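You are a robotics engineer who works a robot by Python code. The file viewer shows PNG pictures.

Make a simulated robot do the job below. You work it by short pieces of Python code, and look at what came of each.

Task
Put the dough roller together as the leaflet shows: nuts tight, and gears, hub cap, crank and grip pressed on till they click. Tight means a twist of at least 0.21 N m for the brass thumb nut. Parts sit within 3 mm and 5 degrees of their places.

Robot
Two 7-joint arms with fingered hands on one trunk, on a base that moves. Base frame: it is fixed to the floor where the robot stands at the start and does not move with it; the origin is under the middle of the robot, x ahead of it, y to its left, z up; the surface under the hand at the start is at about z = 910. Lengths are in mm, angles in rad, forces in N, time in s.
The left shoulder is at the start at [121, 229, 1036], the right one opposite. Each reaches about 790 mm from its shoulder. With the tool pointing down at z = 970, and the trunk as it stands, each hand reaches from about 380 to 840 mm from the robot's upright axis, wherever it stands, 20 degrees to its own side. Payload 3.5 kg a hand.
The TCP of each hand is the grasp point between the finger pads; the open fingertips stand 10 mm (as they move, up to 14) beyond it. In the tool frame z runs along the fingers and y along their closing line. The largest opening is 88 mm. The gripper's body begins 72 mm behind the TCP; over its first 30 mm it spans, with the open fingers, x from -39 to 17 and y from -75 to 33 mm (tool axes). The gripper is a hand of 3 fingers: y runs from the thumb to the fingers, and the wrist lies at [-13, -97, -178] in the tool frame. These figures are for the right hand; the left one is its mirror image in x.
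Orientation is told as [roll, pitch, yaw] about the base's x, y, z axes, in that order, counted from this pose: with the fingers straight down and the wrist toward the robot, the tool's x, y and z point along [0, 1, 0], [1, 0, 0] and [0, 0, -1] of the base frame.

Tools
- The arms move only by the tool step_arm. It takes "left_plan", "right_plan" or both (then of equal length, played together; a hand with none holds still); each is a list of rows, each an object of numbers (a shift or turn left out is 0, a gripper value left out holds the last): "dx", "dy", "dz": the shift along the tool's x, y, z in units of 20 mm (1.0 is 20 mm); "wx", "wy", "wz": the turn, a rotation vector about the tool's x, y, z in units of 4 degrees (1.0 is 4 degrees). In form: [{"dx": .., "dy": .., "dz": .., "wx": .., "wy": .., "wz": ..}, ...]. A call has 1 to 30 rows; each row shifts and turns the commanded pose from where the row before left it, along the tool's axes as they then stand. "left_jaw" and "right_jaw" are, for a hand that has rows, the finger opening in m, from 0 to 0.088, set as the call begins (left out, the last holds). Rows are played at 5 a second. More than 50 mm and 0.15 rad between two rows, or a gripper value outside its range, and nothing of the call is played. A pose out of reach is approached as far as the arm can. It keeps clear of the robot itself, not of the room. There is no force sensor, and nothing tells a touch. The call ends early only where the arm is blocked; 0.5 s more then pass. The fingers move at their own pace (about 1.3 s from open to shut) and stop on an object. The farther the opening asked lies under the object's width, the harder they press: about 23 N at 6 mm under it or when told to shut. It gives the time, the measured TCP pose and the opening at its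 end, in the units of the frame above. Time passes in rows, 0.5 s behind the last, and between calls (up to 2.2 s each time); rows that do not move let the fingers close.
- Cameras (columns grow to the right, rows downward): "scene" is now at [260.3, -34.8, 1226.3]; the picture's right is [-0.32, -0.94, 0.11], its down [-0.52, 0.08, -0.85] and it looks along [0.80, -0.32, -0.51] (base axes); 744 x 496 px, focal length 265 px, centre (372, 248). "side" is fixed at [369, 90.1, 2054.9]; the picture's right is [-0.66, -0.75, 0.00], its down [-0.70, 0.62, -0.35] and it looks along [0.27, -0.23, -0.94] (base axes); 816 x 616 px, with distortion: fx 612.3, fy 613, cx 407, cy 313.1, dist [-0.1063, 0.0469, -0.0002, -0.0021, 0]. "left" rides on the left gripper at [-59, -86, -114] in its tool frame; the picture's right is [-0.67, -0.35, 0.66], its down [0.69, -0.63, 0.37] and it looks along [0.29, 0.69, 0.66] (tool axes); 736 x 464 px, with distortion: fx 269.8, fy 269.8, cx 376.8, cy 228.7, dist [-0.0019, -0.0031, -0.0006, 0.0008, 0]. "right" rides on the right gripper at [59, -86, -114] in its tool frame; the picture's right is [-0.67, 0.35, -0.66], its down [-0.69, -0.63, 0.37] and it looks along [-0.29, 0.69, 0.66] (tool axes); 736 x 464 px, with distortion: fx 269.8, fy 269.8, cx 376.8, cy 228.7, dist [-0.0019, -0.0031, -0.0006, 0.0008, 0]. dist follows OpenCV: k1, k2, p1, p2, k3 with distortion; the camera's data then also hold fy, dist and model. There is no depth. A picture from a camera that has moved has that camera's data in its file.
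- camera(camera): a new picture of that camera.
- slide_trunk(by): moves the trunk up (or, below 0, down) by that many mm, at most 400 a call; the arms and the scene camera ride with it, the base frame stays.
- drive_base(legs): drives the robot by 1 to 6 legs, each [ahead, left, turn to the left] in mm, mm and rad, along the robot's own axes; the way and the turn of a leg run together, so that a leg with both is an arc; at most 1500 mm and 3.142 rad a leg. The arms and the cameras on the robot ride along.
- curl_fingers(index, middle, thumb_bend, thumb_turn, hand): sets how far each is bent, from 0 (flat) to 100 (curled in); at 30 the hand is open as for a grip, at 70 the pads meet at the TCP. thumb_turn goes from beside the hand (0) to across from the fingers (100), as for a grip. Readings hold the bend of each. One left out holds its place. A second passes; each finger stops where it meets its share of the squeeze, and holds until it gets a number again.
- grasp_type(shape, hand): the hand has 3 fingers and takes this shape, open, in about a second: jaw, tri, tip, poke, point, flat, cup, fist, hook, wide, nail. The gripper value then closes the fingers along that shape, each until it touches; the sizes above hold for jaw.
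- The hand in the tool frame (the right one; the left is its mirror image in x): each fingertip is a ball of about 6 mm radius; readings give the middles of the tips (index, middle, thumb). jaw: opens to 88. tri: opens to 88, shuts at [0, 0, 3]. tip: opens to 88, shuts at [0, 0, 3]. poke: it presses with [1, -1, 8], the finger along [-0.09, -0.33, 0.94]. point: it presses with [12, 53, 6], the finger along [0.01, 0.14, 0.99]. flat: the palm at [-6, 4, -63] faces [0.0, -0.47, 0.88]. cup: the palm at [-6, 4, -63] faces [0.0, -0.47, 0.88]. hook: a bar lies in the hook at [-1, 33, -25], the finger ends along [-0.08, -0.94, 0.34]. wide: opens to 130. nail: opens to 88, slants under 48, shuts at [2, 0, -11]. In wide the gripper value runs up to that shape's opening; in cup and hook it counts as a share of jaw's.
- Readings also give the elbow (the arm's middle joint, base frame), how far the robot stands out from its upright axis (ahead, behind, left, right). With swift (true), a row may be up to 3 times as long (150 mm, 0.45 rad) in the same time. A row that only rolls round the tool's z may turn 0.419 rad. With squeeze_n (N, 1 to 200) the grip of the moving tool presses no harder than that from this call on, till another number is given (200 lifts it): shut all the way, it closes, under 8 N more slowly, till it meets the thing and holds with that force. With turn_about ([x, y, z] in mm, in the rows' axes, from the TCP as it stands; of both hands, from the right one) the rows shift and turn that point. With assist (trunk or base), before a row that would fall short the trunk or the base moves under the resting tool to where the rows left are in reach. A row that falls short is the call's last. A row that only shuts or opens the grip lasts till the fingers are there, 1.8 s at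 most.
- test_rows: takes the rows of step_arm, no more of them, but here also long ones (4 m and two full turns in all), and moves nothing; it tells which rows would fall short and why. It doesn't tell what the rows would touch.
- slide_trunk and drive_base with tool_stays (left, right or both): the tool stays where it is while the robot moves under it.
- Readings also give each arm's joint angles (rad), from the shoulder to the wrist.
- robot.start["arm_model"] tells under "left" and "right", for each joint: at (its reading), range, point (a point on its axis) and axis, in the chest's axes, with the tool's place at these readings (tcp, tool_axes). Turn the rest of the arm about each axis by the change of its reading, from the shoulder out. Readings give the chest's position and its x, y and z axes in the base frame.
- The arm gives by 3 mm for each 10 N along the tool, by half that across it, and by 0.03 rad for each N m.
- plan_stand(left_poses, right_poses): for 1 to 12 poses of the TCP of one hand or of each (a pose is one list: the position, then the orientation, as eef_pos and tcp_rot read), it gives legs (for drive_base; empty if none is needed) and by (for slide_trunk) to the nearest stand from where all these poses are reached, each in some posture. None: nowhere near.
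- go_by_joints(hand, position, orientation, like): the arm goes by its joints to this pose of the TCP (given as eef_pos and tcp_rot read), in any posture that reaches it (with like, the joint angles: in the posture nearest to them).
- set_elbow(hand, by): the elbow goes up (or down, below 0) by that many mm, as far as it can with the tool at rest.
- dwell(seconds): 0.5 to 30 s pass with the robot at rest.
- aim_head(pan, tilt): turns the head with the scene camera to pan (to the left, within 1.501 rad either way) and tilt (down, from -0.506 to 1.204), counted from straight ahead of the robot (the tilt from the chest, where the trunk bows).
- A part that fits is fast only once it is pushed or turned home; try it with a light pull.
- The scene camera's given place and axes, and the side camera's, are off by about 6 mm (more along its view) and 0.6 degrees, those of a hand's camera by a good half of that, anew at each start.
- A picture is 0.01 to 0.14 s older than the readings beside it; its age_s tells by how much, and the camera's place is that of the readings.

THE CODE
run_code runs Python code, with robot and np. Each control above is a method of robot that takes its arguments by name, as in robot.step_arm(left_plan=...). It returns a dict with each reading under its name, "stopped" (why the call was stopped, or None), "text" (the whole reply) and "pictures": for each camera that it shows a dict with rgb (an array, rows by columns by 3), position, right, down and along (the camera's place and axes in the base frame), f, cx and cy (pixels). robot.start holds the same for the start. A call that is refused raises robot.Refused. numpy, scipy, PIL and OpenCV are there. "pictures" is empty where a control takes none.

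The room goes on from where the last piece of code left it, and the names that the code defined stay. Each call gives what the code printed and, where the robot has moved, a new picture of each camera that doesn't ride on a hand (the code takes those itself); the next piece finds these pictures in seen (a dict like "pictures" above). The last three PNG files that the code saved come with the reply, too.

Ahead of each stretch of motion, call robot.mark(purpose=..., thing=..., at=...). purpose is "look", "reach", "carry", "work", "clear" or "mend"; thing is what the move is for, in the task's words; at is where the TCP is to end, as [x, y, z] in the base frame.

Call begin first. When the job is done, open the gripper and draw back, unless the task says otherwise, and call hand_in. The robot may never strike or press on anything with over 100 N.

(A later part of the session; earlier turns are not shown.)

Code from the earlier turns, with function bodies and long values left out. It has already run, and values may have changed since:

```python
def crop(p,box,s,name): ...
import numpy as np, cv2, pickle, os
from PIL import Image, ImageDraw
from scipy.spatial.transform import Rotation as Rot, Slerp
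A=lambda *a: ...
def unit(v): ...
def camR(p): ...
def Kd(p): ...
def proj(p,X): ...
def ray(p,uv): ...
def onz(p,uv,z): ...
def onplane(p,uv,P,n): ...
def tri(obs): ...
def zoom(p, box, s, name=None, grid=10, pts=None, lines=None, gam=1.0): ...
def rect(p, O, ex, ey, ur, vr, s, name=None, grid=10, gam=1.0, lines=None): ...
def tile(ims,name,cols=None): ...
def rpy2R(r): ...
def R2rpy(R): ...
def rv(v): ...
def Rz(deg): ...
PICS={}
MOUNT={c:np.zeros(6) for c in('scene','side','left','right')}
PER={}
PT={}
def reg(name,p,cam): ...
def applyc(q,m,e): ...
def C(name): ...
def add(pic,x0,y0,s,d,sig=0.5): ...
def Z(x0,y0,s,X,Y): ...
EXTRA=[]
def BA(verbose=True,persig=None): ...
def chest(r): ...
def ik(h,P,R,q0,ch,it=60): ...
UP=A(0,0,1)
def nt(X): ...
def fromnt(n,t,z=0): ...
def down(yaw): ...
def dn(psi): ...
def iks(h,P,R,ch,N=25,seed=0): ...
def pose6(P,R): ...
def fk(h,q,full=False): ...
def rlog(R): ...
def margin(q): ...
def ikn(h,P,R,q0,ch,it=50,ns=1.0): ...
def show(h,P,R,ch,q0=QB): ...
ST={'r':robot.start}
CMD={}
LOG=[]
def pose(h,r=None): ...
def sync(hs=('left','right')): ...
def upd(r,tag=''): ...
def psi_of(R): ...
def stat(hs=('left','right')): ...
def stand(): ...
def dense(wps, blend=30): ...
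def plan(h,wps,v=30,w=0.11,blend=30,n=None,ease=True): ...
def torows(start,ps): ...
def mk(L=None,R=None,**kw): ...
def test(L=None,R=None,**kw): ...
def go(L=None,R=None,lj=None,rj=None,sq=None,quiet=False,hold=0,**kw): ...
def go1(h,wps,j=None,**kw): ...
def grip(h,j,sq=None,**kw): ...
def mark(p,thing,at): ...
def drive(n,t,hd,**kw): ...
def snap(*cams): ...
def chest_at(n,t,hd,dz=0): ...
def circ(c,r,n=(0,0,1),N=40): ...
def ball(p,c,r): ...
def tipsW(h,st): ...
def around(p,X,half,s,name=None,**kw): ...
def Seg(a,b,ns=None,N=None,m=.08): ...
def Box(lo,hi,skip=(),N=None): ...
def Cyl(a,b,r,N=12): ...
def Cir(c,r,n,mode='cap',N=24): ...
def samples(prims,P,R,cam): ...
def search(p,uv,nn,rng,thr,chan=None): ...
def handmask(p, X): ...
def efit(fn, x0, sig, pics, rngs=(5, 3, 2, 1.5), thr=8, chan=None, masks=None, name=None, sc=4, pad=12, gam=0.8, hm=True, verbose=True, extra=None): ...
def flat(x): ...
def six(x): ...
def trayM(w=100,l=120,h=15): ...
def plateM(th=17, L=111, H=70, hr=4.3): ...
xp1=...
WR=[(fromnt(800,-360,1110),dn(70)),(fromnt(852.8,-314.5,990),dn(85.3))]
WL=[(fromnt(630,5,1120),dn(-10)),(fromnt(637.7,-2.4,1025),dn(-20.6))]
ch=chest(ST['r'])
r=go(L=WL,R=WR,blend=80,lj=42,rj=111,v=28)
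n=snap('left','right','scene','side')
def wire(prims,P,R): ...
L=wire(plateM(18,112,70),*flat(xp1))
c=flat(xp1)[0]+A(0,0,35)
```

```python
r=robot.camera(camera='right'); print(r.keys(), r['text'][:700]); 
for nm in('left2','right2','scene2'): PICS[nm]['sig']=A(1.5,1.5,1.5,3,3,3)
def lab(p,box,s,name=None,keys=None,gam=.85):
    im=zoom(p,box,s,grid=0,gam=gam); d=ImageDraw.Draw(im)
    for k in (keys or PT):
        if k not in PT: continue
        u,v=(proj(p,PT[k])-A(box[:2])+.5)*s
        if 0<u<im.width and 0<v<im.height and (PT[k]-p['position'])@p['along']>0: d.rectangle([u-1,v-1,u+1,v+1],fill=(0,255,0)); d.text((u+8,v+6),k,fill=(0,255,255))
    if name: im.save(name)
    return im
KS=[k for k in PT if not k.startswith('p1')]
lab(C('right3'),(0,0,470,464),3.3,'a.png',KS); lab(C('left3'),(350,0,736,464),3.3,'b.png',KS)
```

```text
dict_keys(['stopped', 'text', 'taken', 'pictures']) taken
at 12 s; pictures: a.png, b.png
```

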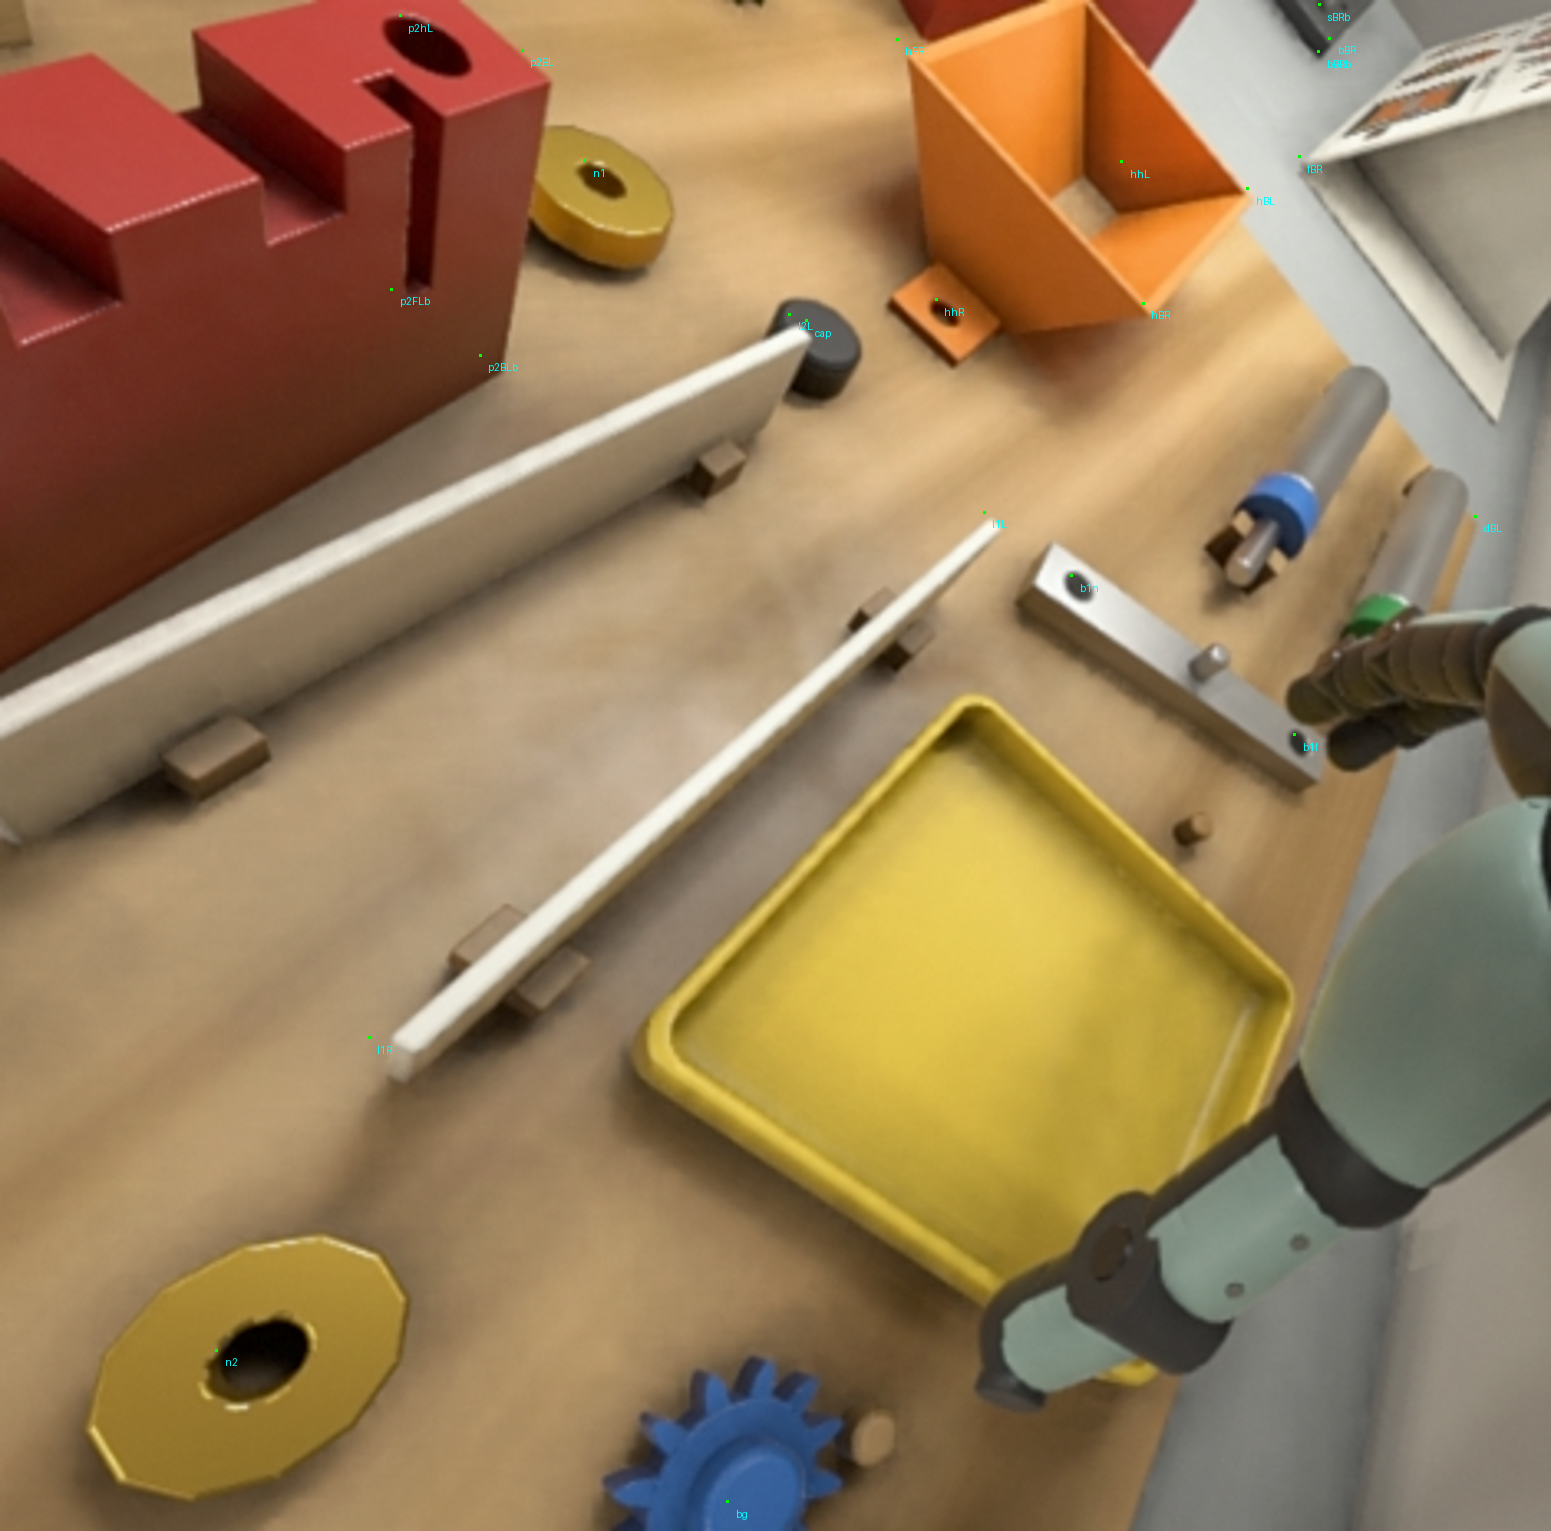

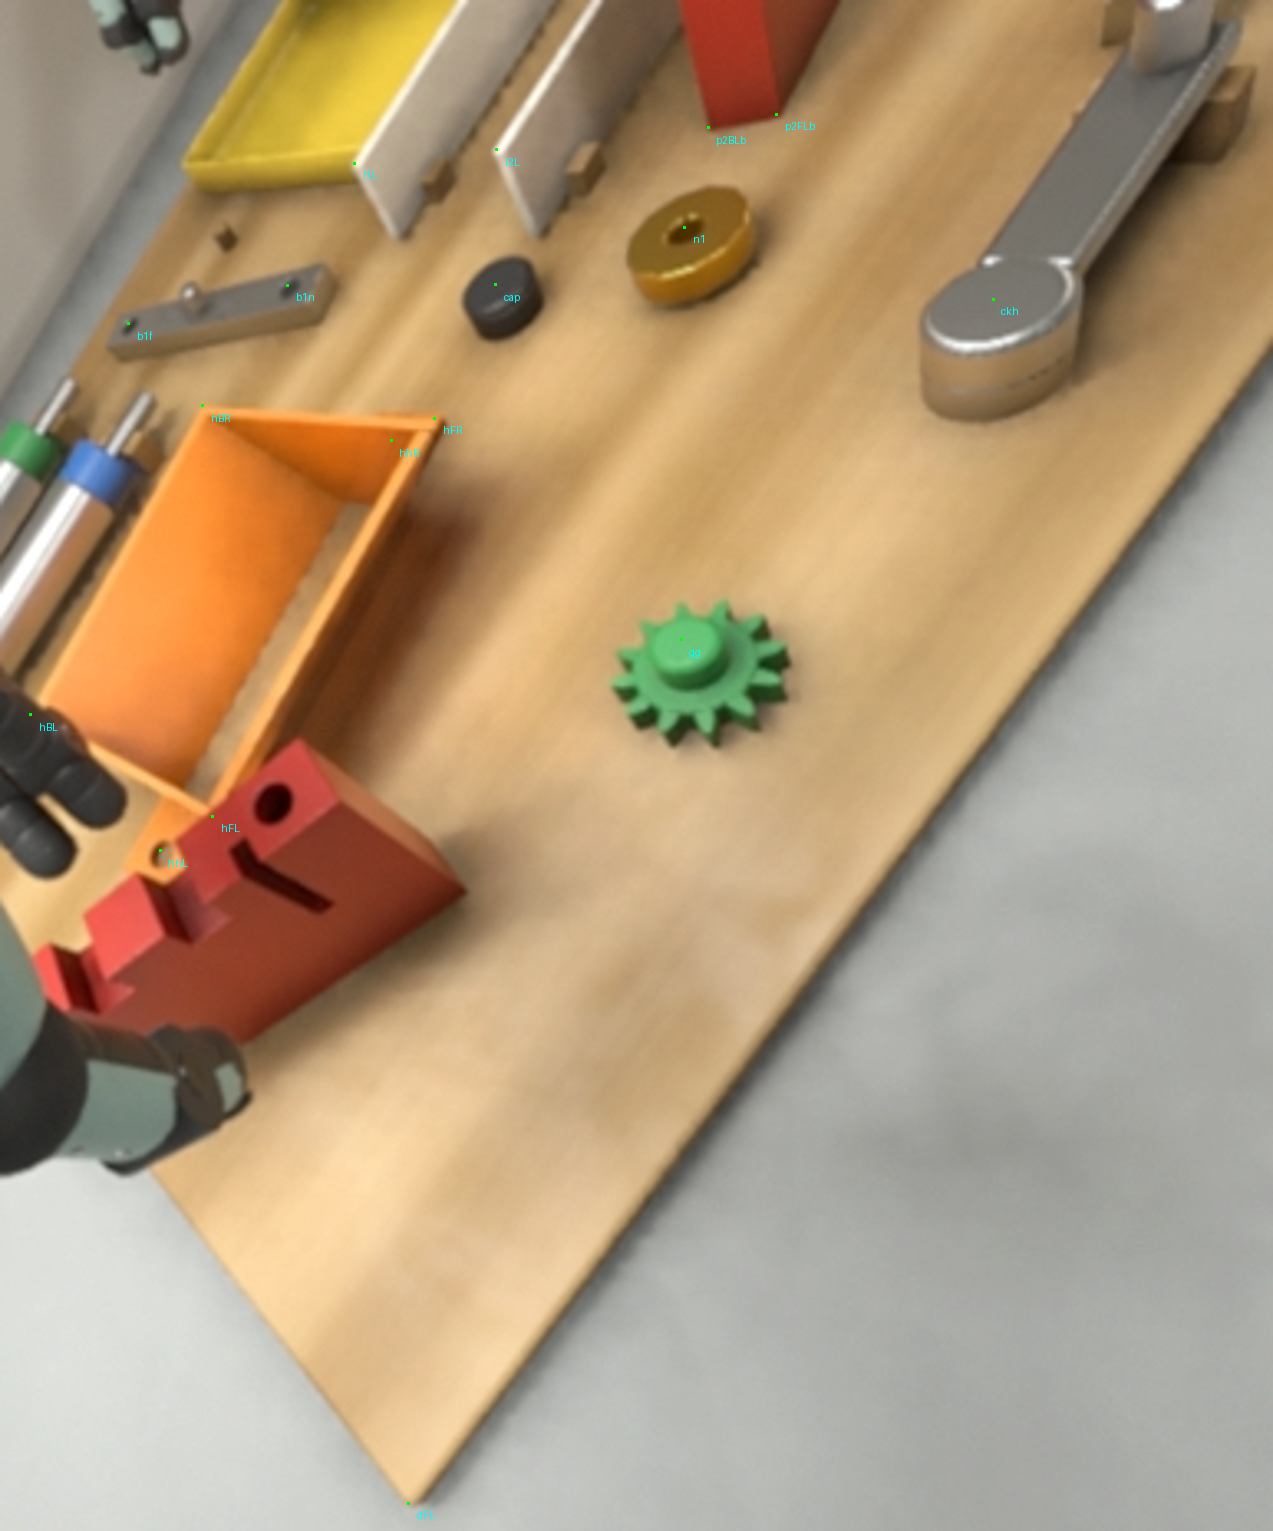

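```python
n=snap('left','right','scene')
for a,b in zip(n,('left3','right3','scene3')): print(PICS[a]['nomP']-PICS[b]['nomP'],1000*rlog(PICS[a]['nomR']@PICS[b]['nomR'].T))
add('right3',0,0,3.3,dict(p2hL=(427,46),p2BL=(551,82),p2BLb=(503,376),n1=(601,179),cap=(820,335),hhR=(945,313),hFR=(906,56),hBR=(1151,316),hBL=(1252,200),b1n=(1079,585),b1f=(1299,743),l1R=(402,1044),l2L=(803,331),n2=(260,1361),bg=(757,1508),fBR=(1303,169)),0.6)
add('left3',350,0,3.3,dict(dFL=(414,1507),gg=(686,645),ckh=(997,303),n1=(686,231),cap=(499,287),b1n=(291,288),b1f=(130,328),hBR=(205,408),hFR=(442,418),hhL=(164,855),p2BLb=(710,129),p2FLb=(780,115),l1L=(357,166),l2L=(499,152)),0.5)
sd=BA()
for k in ['dFL','sFL','sFR','sBL','sBR','sFLb','p2hL','p2hR','b1n','b1f','n2','bg','gg']: print(k,nt(PT[k]).round(1),sd[k].round(1))
```

```text
['left4', 'right4', 'scene4']
[0. 0. 0.] [0. 0. 0.]
[0. 0. 0.] [0. 0. 0.]
[0. 0. 0.] [0. 0. 0.]
scene [ 0.07  3.58 -4.52 -0.68 -3.97  8.52] +- [1.14 1.53 1.25 2.13 2.17 1.89]
side [-1.59  2.51 -6.53 -2.85 -6.69  1.48] +- [2.42 2.6  2.53 2.15 2.04 2.03]
left [-1.4   2.18  3.99 -2.75  5.07  1.62] +- [1.14 0.96 1.24 2.03 1.77 1.81]
right [ 0.62 -2.43  0.4  -2.04  0.98 -3.87] +- [1.17 1.06 1.31 2.02 1.87 1.96]
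scene0 56 rms 0.27 [-0.01  0.06 -0.04  0.35 -0.34 -0.24] []
side0 58 rms 0.23 [0. 0. 0. 0. 0. 0.] []
left0 28 rms 0.35 [-0.12  0.11 -0.04 -0.17  0.79 -0.01] []
right0 30 rms 0.35 [ 0.13 -0.18 -0.12 -1.11  0.72  0.68] []
left2 27 rms 0.27 [ 1.4  -1.36 -0.11 -1.96  0.19  0.64] []
right2 28 rms 0.30 [ 0.45  0.95 -0.51  0.14 -0.23 -1.43] [('dFR', [-0.7, -1.6])]
scene2 38 rms 0.26 [-0.38 -0.74  0.3   0.13  0.88  0.96] []
right3 16 rms 0.22 [-0.17 -0.    0.2   0.69  0.35 -0.22] []
left3 14 rms 0.26 [ 0.08  0.06  0.    0.31 -0.46 -0.27] []
dFL [580.9  83.4 914.7] [0.9 0.8 1.6]
sFL [ 613.3  521.4 1021.7] [1.8 1.5 1.8]
sFR [ 621.   370.7 1021.7] [1.4 1.2 1.8]
sBL [ 701.7  525.9 1021.6] [1.9 1.5 1.8]
sBR [ 709.5  374.9 1021.6] [1.6 1.2 1.8]
sFLb [613.3 521.4 921.9] [1.8 1.5 1.9]
p2hL [ 682.1 -272.6  984.7] [0.8 0.8 1.6]
p2hR [ 687.7 -360.6  984.7] [1.  0.9 1.6]
b1n [ 807.  -203.6  926.9] [0.9 0.9 1.6]
b1f [ 894.  -187.5  926.9] [1.  1.  1.6]
n2 [ 782.5 -405.3  928.7] [1.  1.  1.6]
bg [ 847.  -400.9  934.7] [1.1 1.1 1.7]
gg [ 615.4 -101.6  934.8] [0.8 0.7 1.7]
at 12 s; pictures: none, as the robot has not moved
```

```python
EXTRA.append(lambda X,M,Cc:[(np.linalg.norm(X(a)-X(b))-88)/.15 for a,b in(('p1hL','p1hR'),('p2hL','p2hR'),('b1n','b1f'),('b2L','b2R'),('sFL','sBL'),('sFR','sBR'))])
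sd=BA(False); print({c:MOUNT[c].round(1).tolist() for c in MOUNT}); ZB=PT['dFL'][2]; print(ZB)
hR=onz(C('left3'),Z(350,0,3.3,273,803),ZB+70); hL=onz(C('side3'),Z(405,271,6,798-664,213),ZB+70); print(nt(hL),nt(hR))
c=nt((hL+hR)/2); d=nt(hL-hR); 
xp1=efit(lambda x,p:[(plateM(17.7,111.6,70,4.2),*flat(x))],[c[0],c[1],ZB,np.degrees(np.arctan2(-d[0],d[1]))],[3,3,.3,3],['left3','scene3','side3'],name='b.png',sc=3)
def trayM(w=98,l=118,h=17.5,t=3):
    o=[]
    for s in(-1,1):
        o+=[Seg((-l/2+8,s*(w/2-t),h-1),(l/2-8,s*(w/2-t),h-1),[(0,-s,0),(0,0,1)],N=14),Seg((s*(l/2-t),-w/2+8,h-1),(s*(l/2-t),w/2-8,h-1),[(-s,0,0),(0,0,1)],N=14)]
        o+=[Seg((-l/2+8,s*w/2,h-1),(l/2-8,s*w/2,h-1),[(0,-s,0)],N=14),Seg((s*l/2,-w/2+8,h-1),(s*l/2,w/2-8,h-1),[(-s,0,0)],N=14)]
        o+=[Seg((-l/2+8,s*w/2,1),(l/2-8,s*w/2,1),[(0,s,0)],N=14),Seg((s*l/2,-w/2+8,1),(s*l/2,w/2-8,1),[(s,0,0)],N=14)]
    return o
xt=efit(lambda x,p:[(trayM(*x[4:8]),*flat(x))],[855,-312,ZB,-4.7,98,118,17.5,3],[5,5,.3,3,2,2,2,.5],['right3','left2','right2'],name='a.png',sc=3,rngs=(3,2,1.5),thr=5)
```

```text
{'scene': [0.4, 3.3, -4.1, -0.8, -4.1, 8.5], 'side': [-1.6, 2.4, -4.8, -2.9, -6.4, 1.2], 'left': [-1.3, 2.0, 4.1, -2.8, 5.3, 1.6], 'right': [0.6, -2.9, 0.6, -2.1, 0.9, -4.0]}
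915.1205572168511
[687.19  51.91 985.12] [649.91 -27.65 985.12]
fit [668.2   12.35 915.14 -25.21] sd [0.16 0.07 0.23 0.14]  left3 90/96 0.29 scene3 96/110 0.23 side3 57/57 0.21
fit [ 856.71 -312.09  915.11   -4.49   97.98  120.9    16.86    1.46] sd [0.11 0.06 0.25 0.11 0.17 0.25 0.32 0.09]  right3 56/85 0.15 left2 72/112 0.35 right2 67/112 0.36
at 12 s; pictures: b.png, a.png
```

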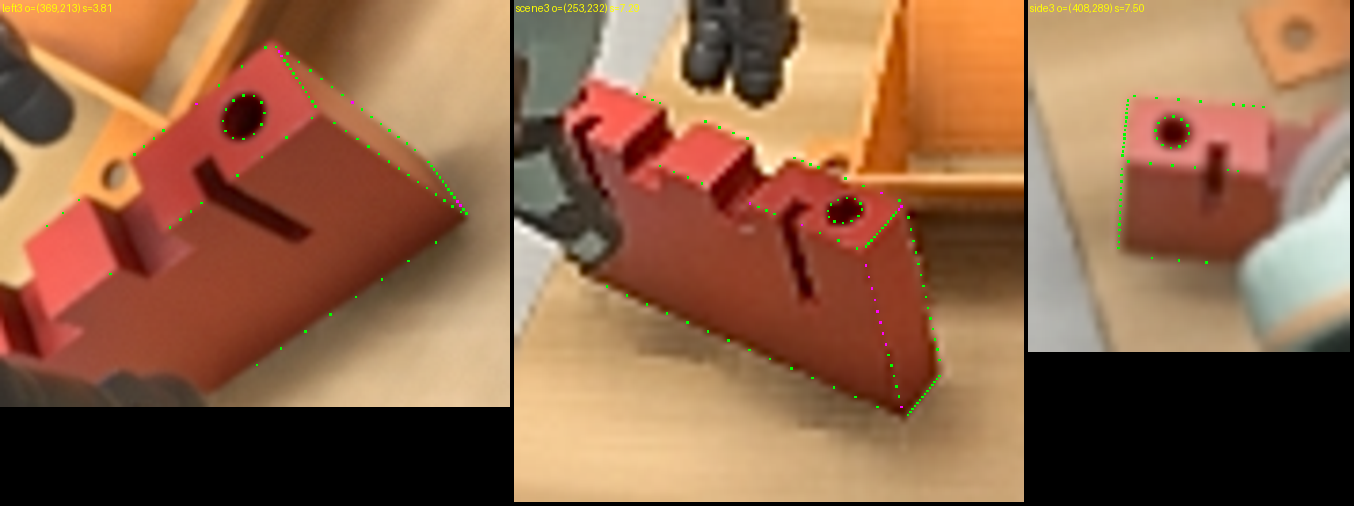

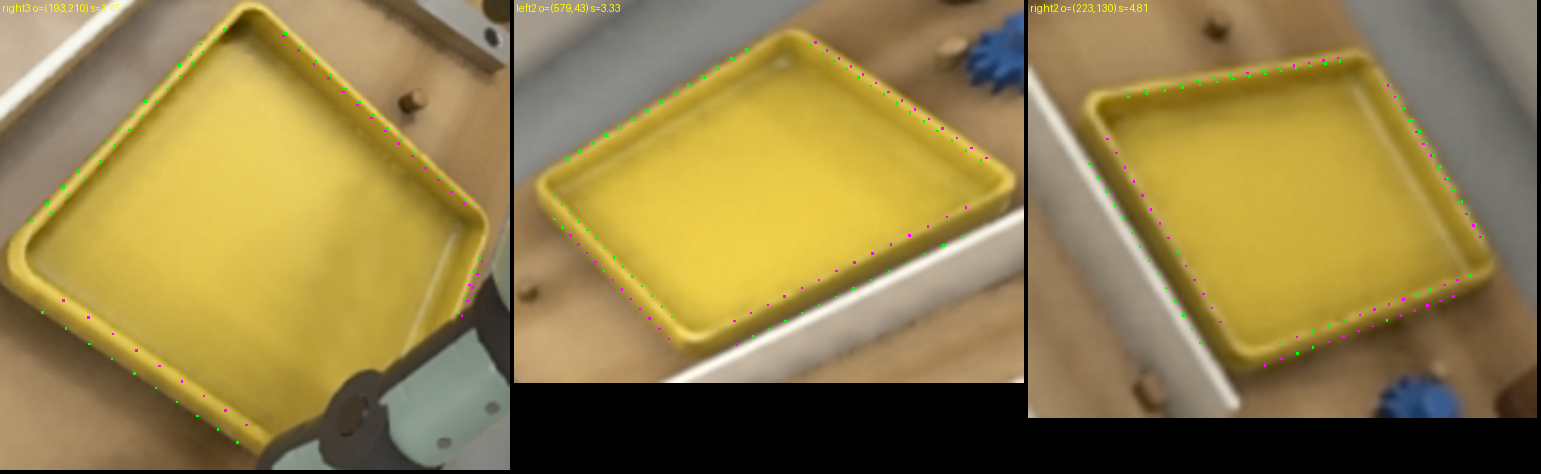

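```python
sync()
GT=(fromnt(856.3,-312.2,ZB+7.5),dn(85.5)); GP=(fromnt(668.2,12.35,ZB+70-17),dn(-25.2))
mark('reach','tray and side plate',GT[0])
go(L=[(GP[0]+UP*42,GP[1]),GP],R=[(GT[0]+UP*45,GT[1]),GT],lj=36,v=16,blend=30)
n=snap('left','right')
tile([around(C(n[0]),GP[0],(150,130),2.5,grid=0),around(C(n[1]),GT[0],(150,130),2.5,grid=0)],'a.png')
```

```text
l t14 nt [666.9  13.9 967.8] psi -25.5 z [ 0.  0. -1.] err [-1.3  1.5 -0.3] rot [ 0.03 -0.2  -0.27] w 37.2 q [ 1.6  1.  -1.3  1.9  1.5 -1.1  1. ] el [ 399.  291. 1177.]
r t14 nt [ 856.  -310.2  924.2] psi 85.5 z [ 0.  0. -1.] err [-0.3  2.   1.6] rot [ 0.17 -0.01  0.01] w 111.1 q [ 1.1  0.8 -0.3  0.9  2.  -1.9 -0.5] el [ 579. -467. 1056.]
['left5', 'right5']
left5 origin (237, 142) s 2.5
right5 origin (213, 157) s 2.5
at 14 s; pictures: scene, side, a.png
```

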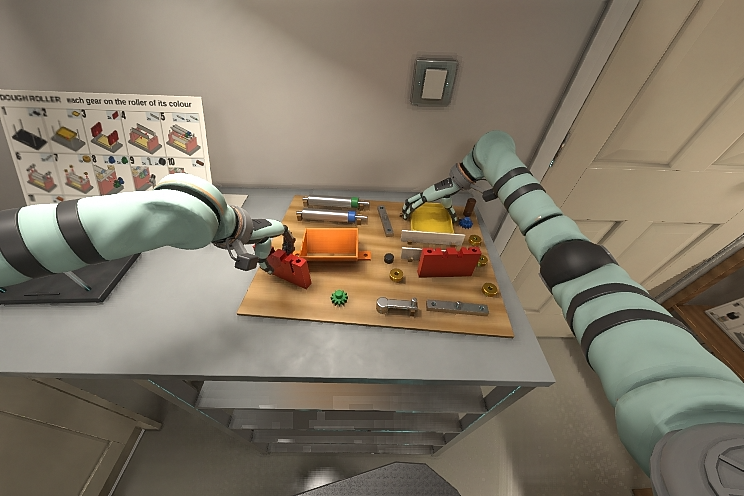

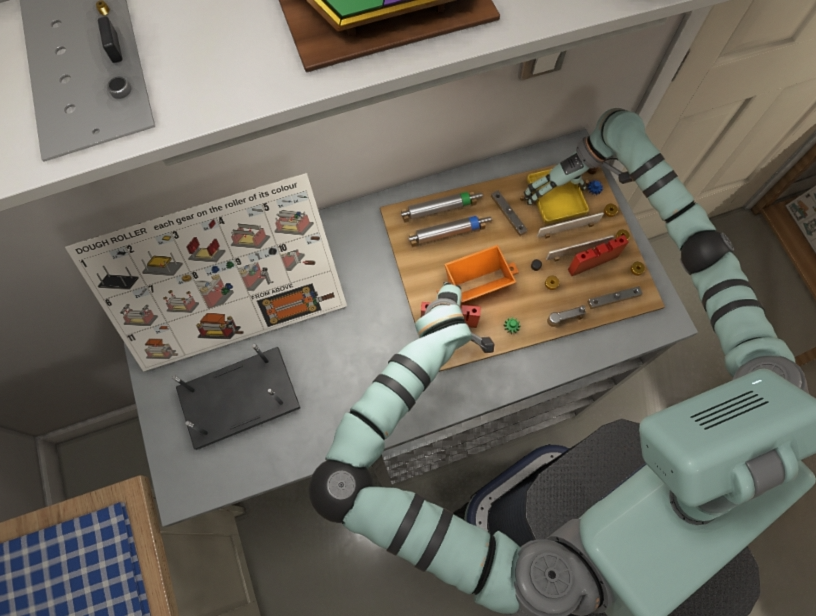

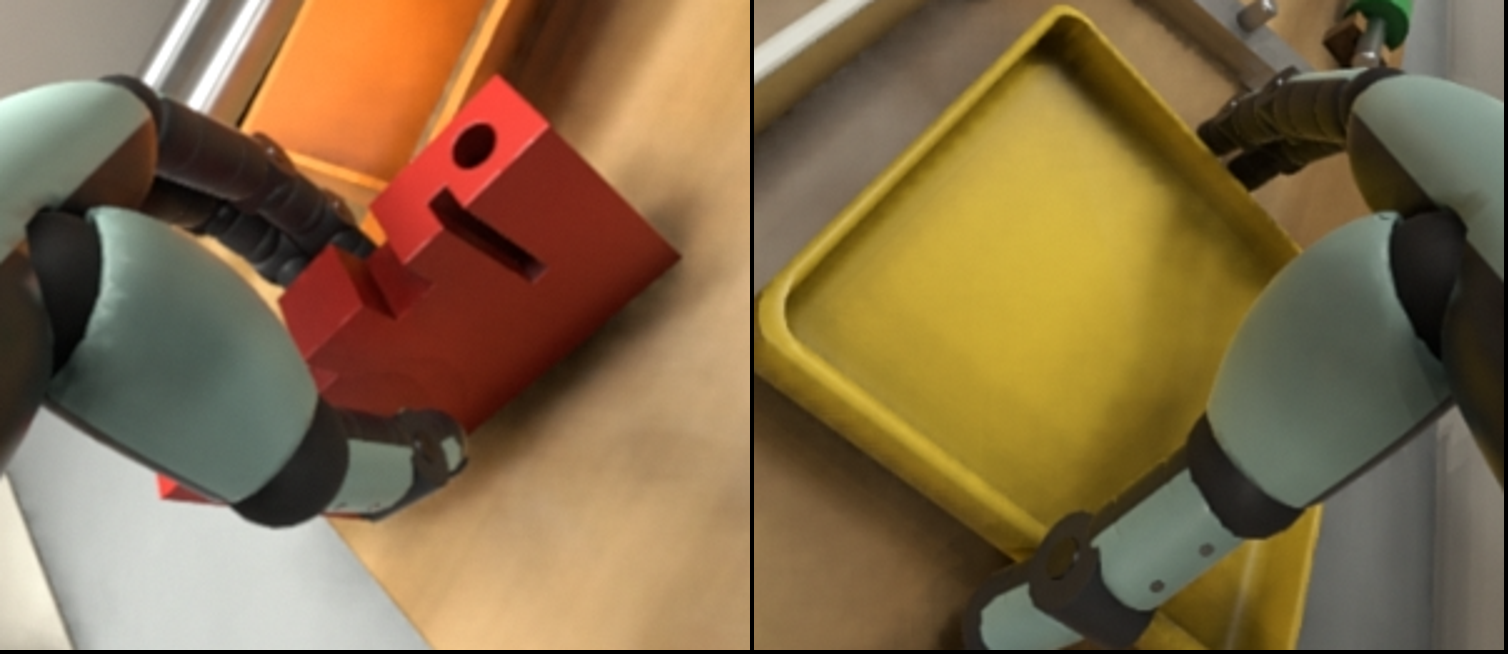

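```python
n=snap('left','right','scene','side')
for a,b in zip(n,('left5','right5')): print(PICS[a]['nomP']-PICS[b]['nomP'],1000*rlog(PICS[a]['nomR']@PICS[b]['nomR'].T))
print(ST['r']['text'][-420:])
x=efit(lambda x,p:[(plateM(17.7,111.6,70,4.2),*flat(x))],xp1,[3,3,3,3],['left6'],name='b.png',sc=4)
p=C('right6'); L=[A([[-60,-50,17],[60,-50,17],[60,50,17],[-60,50,17],[-60,-50,17]])@flat(xt)[1].T+flat(xt)[0]]
zoom(p,(190,140,480,464),3,'a.png',lines=L,grid=0,pts=[PT['b1n'],PT['b1f'],PT['l1L']])
```

```text
['left6', 'right6', 'scene6', 'side6']
[0. 0. 0.] [0. 0. 0.]
[0. 0. 0.] [0. 0. 0.]
ft joints allow a turn about the tool's z of: [1.92, -2.094]
right joints allow a turn about the tool's z of: [2.793, -0.349]
trunk travel left (down, up): [-221.0, 233.0]
robot x, y, heading: [97.7, -224.3, -0.116]
stands out: [664.0, 256.0, 449.0, 470.0]
chest position: [116.7, -224.6, 1145.3]
chest axes: [[0.9824, -0.1145, -0.1478], [0.1159, 0.9933, 0.0006], [0.1467, -0.0178, 0.989]]
head pan, tilt: [-0.25, 0.648]
fit [669.88  11.81 916.24 -25.97] sd [0.31 0.16 0.41 0.24]  left6 60/70 0.33
at 14 s; pictures: b.png, a.png
```

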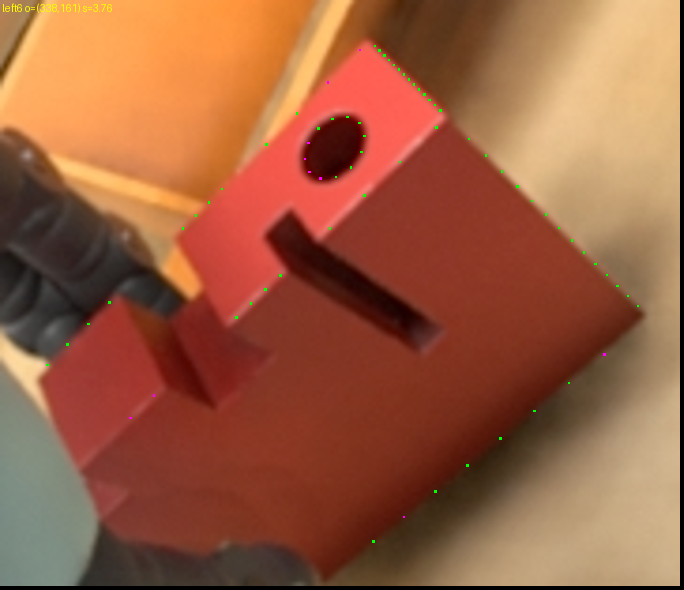

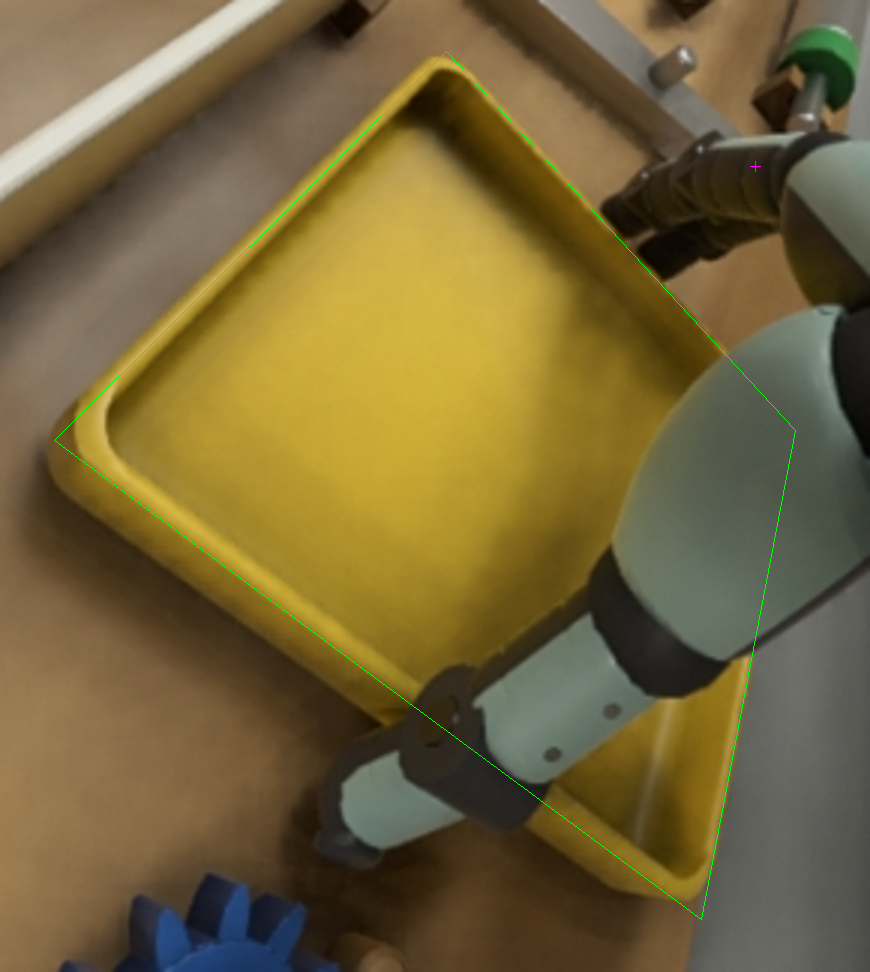

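```python
go(L=[CMD['left']],R=[CMD['right']],lj=6,rj=88,sq=20)
print(ST['r']['left_fingertips'],ST['r']['right_fingertips'])
n=snap('left','right')
mark('carry','tray and side plate',CMD['right'][0]+UP*60)
go(L=[(CMD['left'][0]+UP*50,CMD['left'][1])],R=[(CMD['right'][0]+UP*60,CMD['right'][1])],v=14)
print(ST['r']['left_fingertips'],ST['r']['right_fingertips'])
m=snap('left','right','scene')
tile([zoom(C(a),(230,130,530,420),2.4,grid=0) for a in (n[0],m[0])]+[zoom(C(a),(190,150,490,464),2.4,grid=0) for a in (n[1],m[1])],'a.png',2)
```

```text
l t15 nt [667.5  13.8 967.7] psi -25.3 z [ 0.01  0.   -1.  ] err [-0.7  1.5 -0.4] rot [ 0.06 -0.28 -0.1 ] w 13.7 q [ 1.6  1.  -1.3  1.9  1.5 -1.1  1. ] el [ 399.  290. 1179.]
r t15 nt [ 855.9 -310.2  924.6] psi 85.5 z [ 0.    0.01 -1.  ] err [-0.4  2.   2. ] rot [ 0.29 -0.02  0.01] w 102.5 q [ 1.1  0.8 -0.3  0.9  2.  -1.9 -0.5] el [ 579. -467. 1056.]
[[-5.1, 11.9, 2.7], [10.2, 11.8, 2.7], [0.6, -13.2, 1.6]] [[4.9, 55.0, -1.2], [-9.3, 54.6, -0.2], [0.2, -55.6, -1.9]]
['left7', 'right7']
l t17 nt [ 668.    11.5 1018.2] psi -25.3 z [ 0.  0. -1.] err [-0.2 -0.8  0.1] rot [ 0.11 -0.18 -0.1 ] w 12.3 q [ 1.7  1.  -1.3  1.9  1.7 -1.2  1. ] el [ 397.  287. 1204.]
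r t17 nt [ 857.6 -311.1  984.7] psi 85.5 z [ 0.  0. -1.] err [1.3 1.1 2.1] rot [ 0.17 -0.01  0.01] w 100.1 q [ 1.2  0.8 -0.3  0.9  2.1 -2.  -0.4] el [ 590. -469. 1086.]
[[-5.1, 11.0, 3.0], [10.2, 11.8, 2.7], [0.6, -13.2, 1.6]] [[5.3, 53.5, -0.8], [-8.6, 54.1, 0.3], [-0.5, -54.6, -1.3]]
['left8', 'right8', 'scene8']
at 17 s; pictures: scene, side, a.png
```

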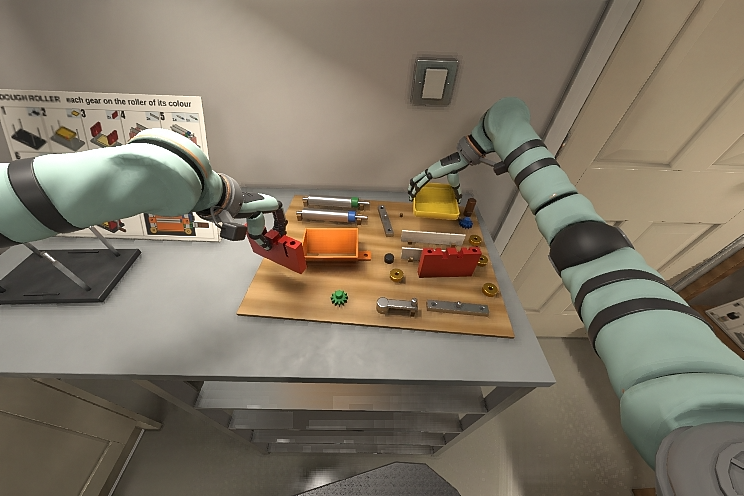

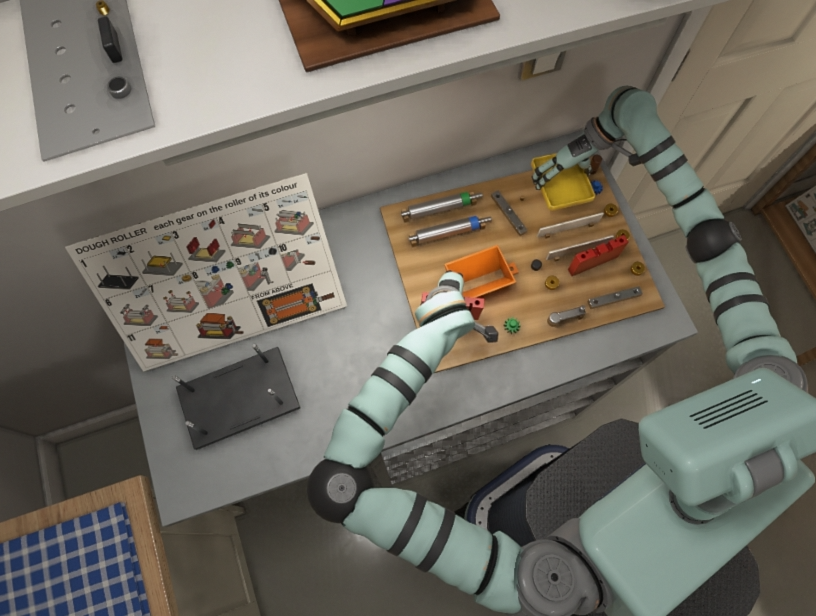

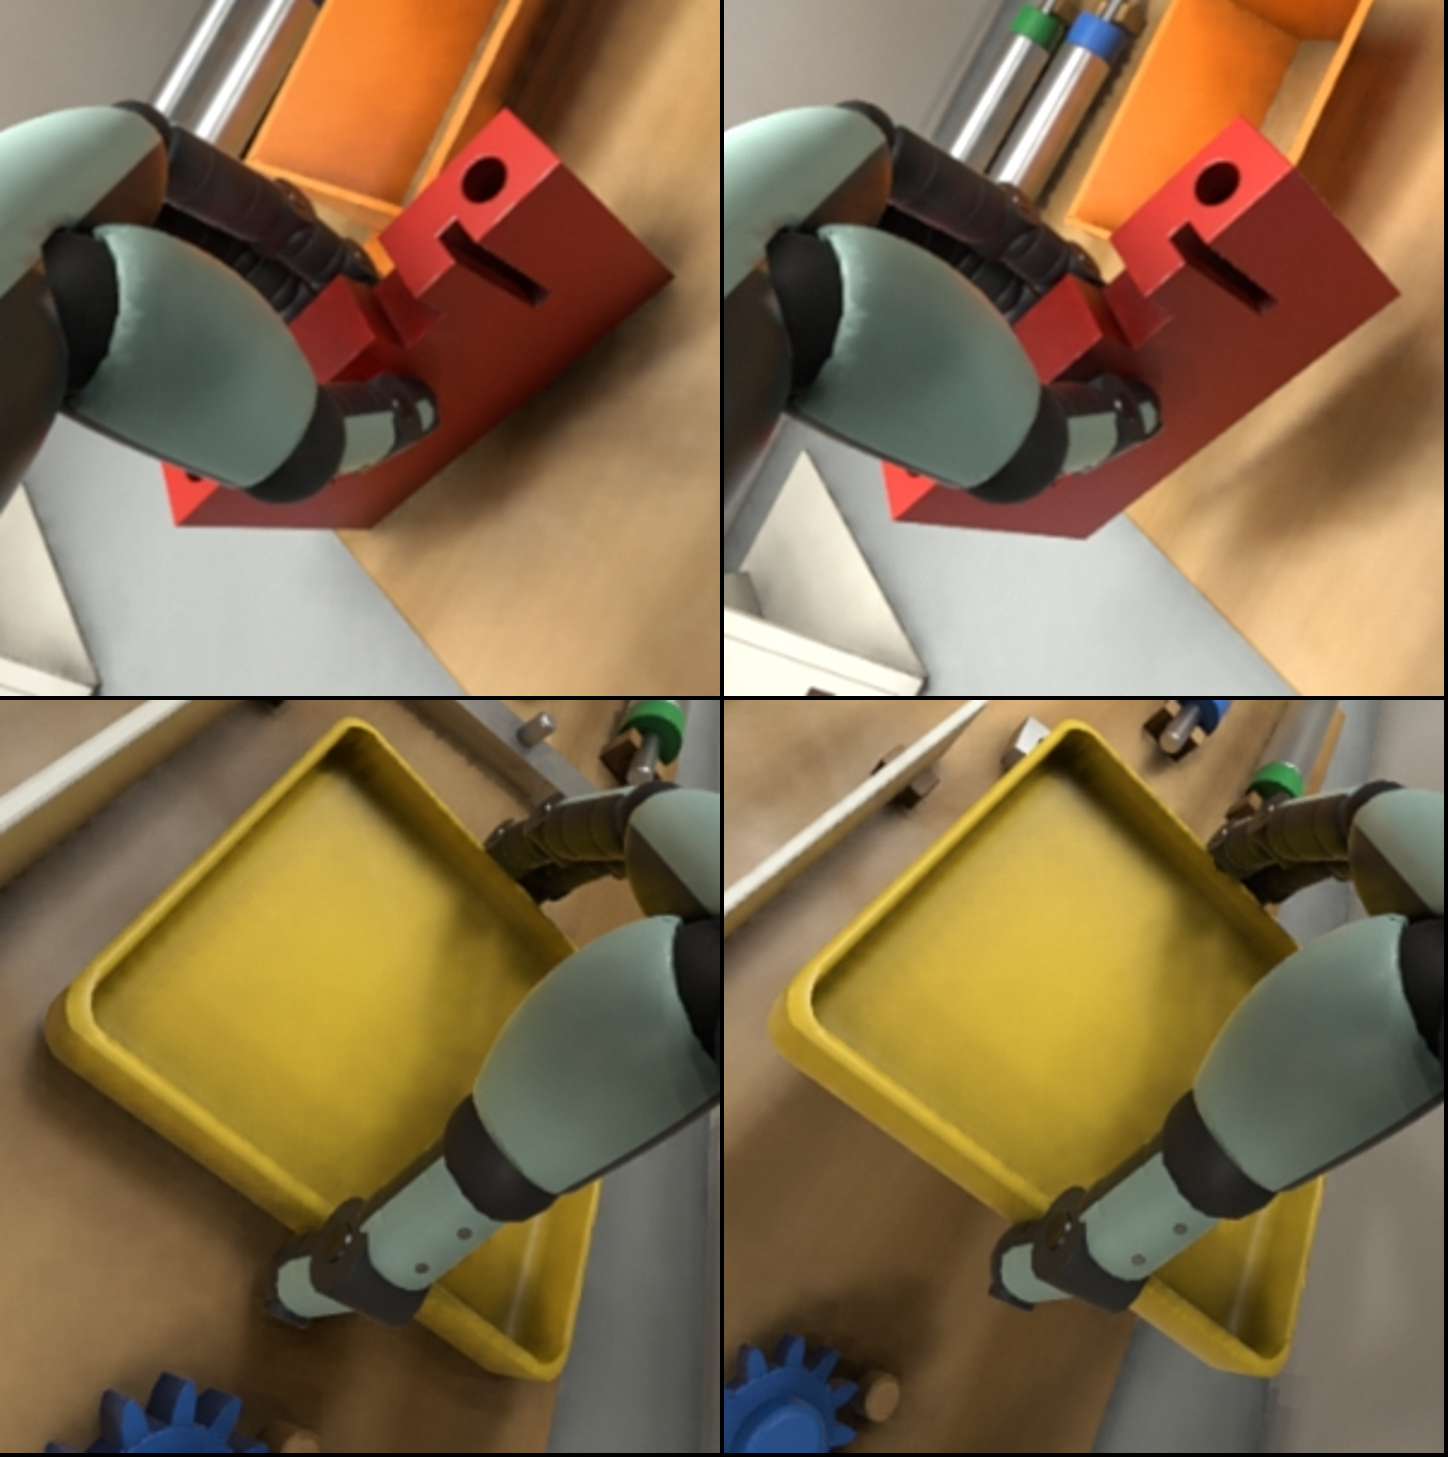

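```python
lib11=r'''
def plateM(th=17.8,L=111.8,H=70,hr=4.2):
    o=Box((-th/2,-L/2,0),(th/2,L/2,H),skip=[(1,0,1),(1,1,1)])
    for sx in(-1,1):
        for a,b in((-L/2,-37),(-30,-22),(-8,8),(22,30),(37,L/2)): o.append(Seg((sx*th/2,a,H),(sx*th/2,b,H),[(sx,0,0),(0,0,1)],N=5))
    return o+[Cir((0,s*44,H),hr,(0,0,1),'hole',14) for s in(-1,1)]
def toolW(h,p):
    # tool pose for a picture's moment, with that picture's own correction if it is this hand's camera
    P,R=pose(h,p['st'])
    if p['cam']==h:
        e=PER[p['name']]; dR=rv(e[3:]/1000); c=PICS[p['name']]['nomP']; P=c+e[:3]+dR@(P-c); R=dR@R
    return P,R
def rel(T,O): return T[1].T@(O[0]-T[0]),T[1].T@O[1]
def comp(T,O): return T[0]+T[1]@O[0],T[1]@O[1]
def tool_for(Ow,H): R=Ow[1]@H[1].T; return Ow[0]-R@H[0],R
def pert(H,x,c=None):
    # shift and turn (deg) in the tool frame about the TCP (or c)
    dR=rv(np.radians(x[3:6])); c=np.zeros(3) if c is None else c; return c+dR@(H[0]-c)+x[:3],dR@H[1]
def desc(O):
    e=Rot.from_matrix(Rz(21.4)@O[1]).as_euler('xyz',degrees=True); return 'nt %s  rx,ry,yaw %s'%(nt(O[0]).round(2),e.round(2))
def inhand(h,prims,H0,pics,sig=(3,3,3,6,6,4),**kw):
    x=efit(lambda x,p:[(prims,*comp(toolW(h,p),pert(H0,x)))],np.zeros(6),sig,pics,**kw); return pert(H0,x)
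'''
open('lib11.py','w').write(lib11); exec(lib11)
H0=rel(pose('left',PICS['left7']['st']),flat([669.5,12,916,-25.8]))
H7=inhand('left',plateM(),H0,['left7'],name='a.png',rngs=(6,4,2,1.5))
HP=inhand('left',plateM(),H7,['left8'],name='b.png',rngs=(10,7,4,2,1.5))
HP2=inhand('left',plateM(),HP,['left8','scene8'],name='c.png',rngs=(3,2,1.5))
for H,pn in((H7,'left7'),(HP,'left8'),(HP2,'left8')): print(H[0],desc(comp(pose('left',PICS[pn]['st']),H)))
```

```text
fit [-0.07 -3.12 -1.1  -3.51  0.2  -0.44] sd [0.04 0.15 0.23 0.12 0.12 0.13]  left7 82/95 0.21
fit [ 2.54 -2.53  0.43  1.99  2.65  0.17] sd [0.05 0.11 0.16 0.1  0.12 0.11]  left8 83/98 0.21
fit [-0.02  0.49  0.87  0.15  0.31 -0.34] sd [0.06 0.13 0.21 0.11 0.12 0.1 ]  left8 79/98 0.29 scene8 108/124 0.35
[-0.78  2.43 50.37] nt [669.59  12.11 917.34]  rx,ry,yaw [  0.21  -3.51 -25.38]
[ 4.09 -1.86 50.84] nt [668.18  16.1  967.37]  rx,ry,yaw [  2.86  -1.39 -25.65]
[ 4.33 -1.53 51.68] nt [668.58  16.17 966.53]  rx,ry,yaw [  3.16  -1.24 -25.31]
at 17 s; pictures: a.png, b.png, c.png
```

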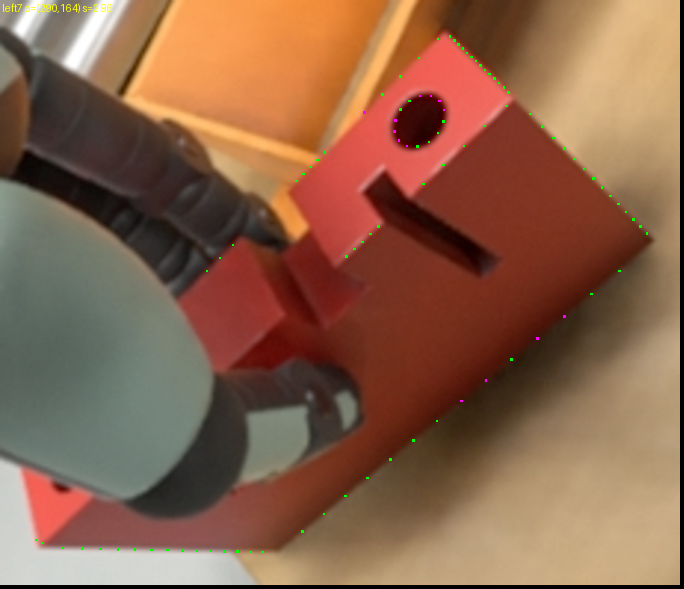

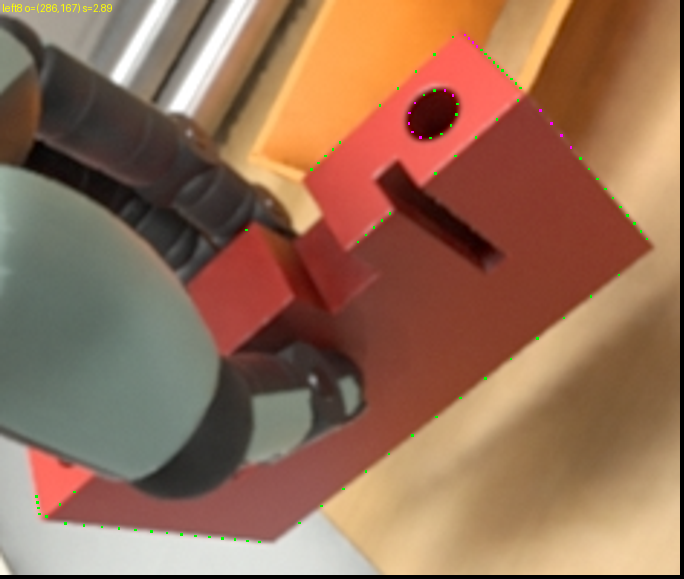

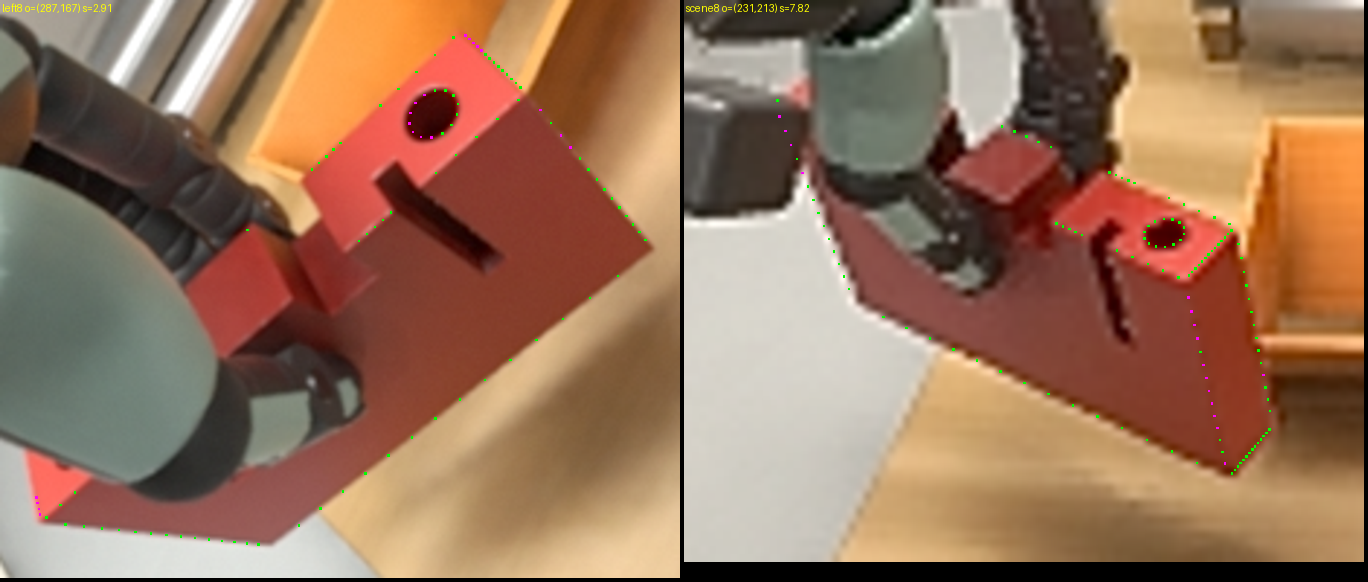

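```python
lib12=r'''
def pre(O,s2,s1=None):
    s1=stand() if s1 is None else s1; dR=Rz(s1[2]-s2[2]); return fromnt(s1[0],s1[1])+dR@(O[0]-fromnt(s2[0],s2[1])),dR@O[1]
def settle():
    upd(robot.dwell(seconds=0.8),'dwell'); sync()
'''
open('lib12.py','w').write(lib12); exec(lib12)
SA=(178,285,10)
R1=pre((fromnt(655,440,1065),dn(2.9)),SA); L1=pre((fromnt(570,650,1110),dn(-45)),SA)
print(nt(R1[0]),nt(L1[0]))
WR=[(fromnt(820,-270,1060),dn(72)),R1]; WL=[(fromnt(645,50,1090),dn(-28)),L1]
t=test(L=WL,R=WR,blend=80)
if t.startswith('every'):
    mark('carry','tray and side plate',fromnt(661,446,1065))
    go(L=WL,R=WR,blend=80,v=28)
    drive(*SA); settle(); stat()
    n=snap('left','right','scene','side')
    tile([zoom(C(n[0]),(0,0,736,464),1.1,grid=0),zoom(C(n[1]),(0,0,736,464),1.1,grid=0)],'a.png')
```

```text
[ 635.32   20.81 1065.  ] [ 533.21  223.04 1110.  ]
test 17 rows: every row is in reach
left fingertips at the last pose, as now bent (base frame): [[579.0, 2.0, 1106.0], [593.0, 8.0, 1106.0], [572.0, 26.0, 1107.0]]
right fingertips at the last pose, as now bent (base frame): [[653.0, -219.0, 1067.0], [649.0, -233.0, 1066.0], [547.0, -198.0, 1066.0]]
l t22 nt [ 533.8  224.4 1109.5] psi -40.7 z [ 0.01 -0.   -1.  ] err [ 0.6  1.3 -0.5] rot [-0.22 -0.34 -0.46] w 11.6 q [ 1.5  1.7 -1.   1.9  2.5 -1.3 -0. ] el [ 190.  367. 1239.]
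r t22 nt [ 636.9   22.4 1067.1] psi 7.9 z [ 0.01  0.   -1.  ] err [1.6 1.6 2.1] rot [ 0.04 -0.28  0.28] w 97.1 q [ 1.8  0.4 -1.1  1.6  1.8 -2.2  2.4] el [ 592. -284. 1205.]
stand [180.67 284.43   9.65]
l t26 nt [ 572.4  650.2 1109.6] psi -45.9 z [ 0.01 -0.01 -1.  ] err [0. 0. 0.] rot [0. 0. 0.] w 11.7 q [ 1.5  1.7 -1.   1.9  2.5 -1.3 -0. ] el [ 241.  821. 1241.]
r t26 nt [ 657.1  438.5 1067. ] psi 2.7 z [ 0. -0. -1.] err [0. 0. 0.] rot [0. 0. 0.] w 97.7 q [ 1.8  0.4 -1.1  1.6  1.8 -2.2  2.4] el [ 584.  137. 1204.]
['left9', 'right9', 'scene9', 'side9']
at 26 s; pictures: scene, side, a.png
```

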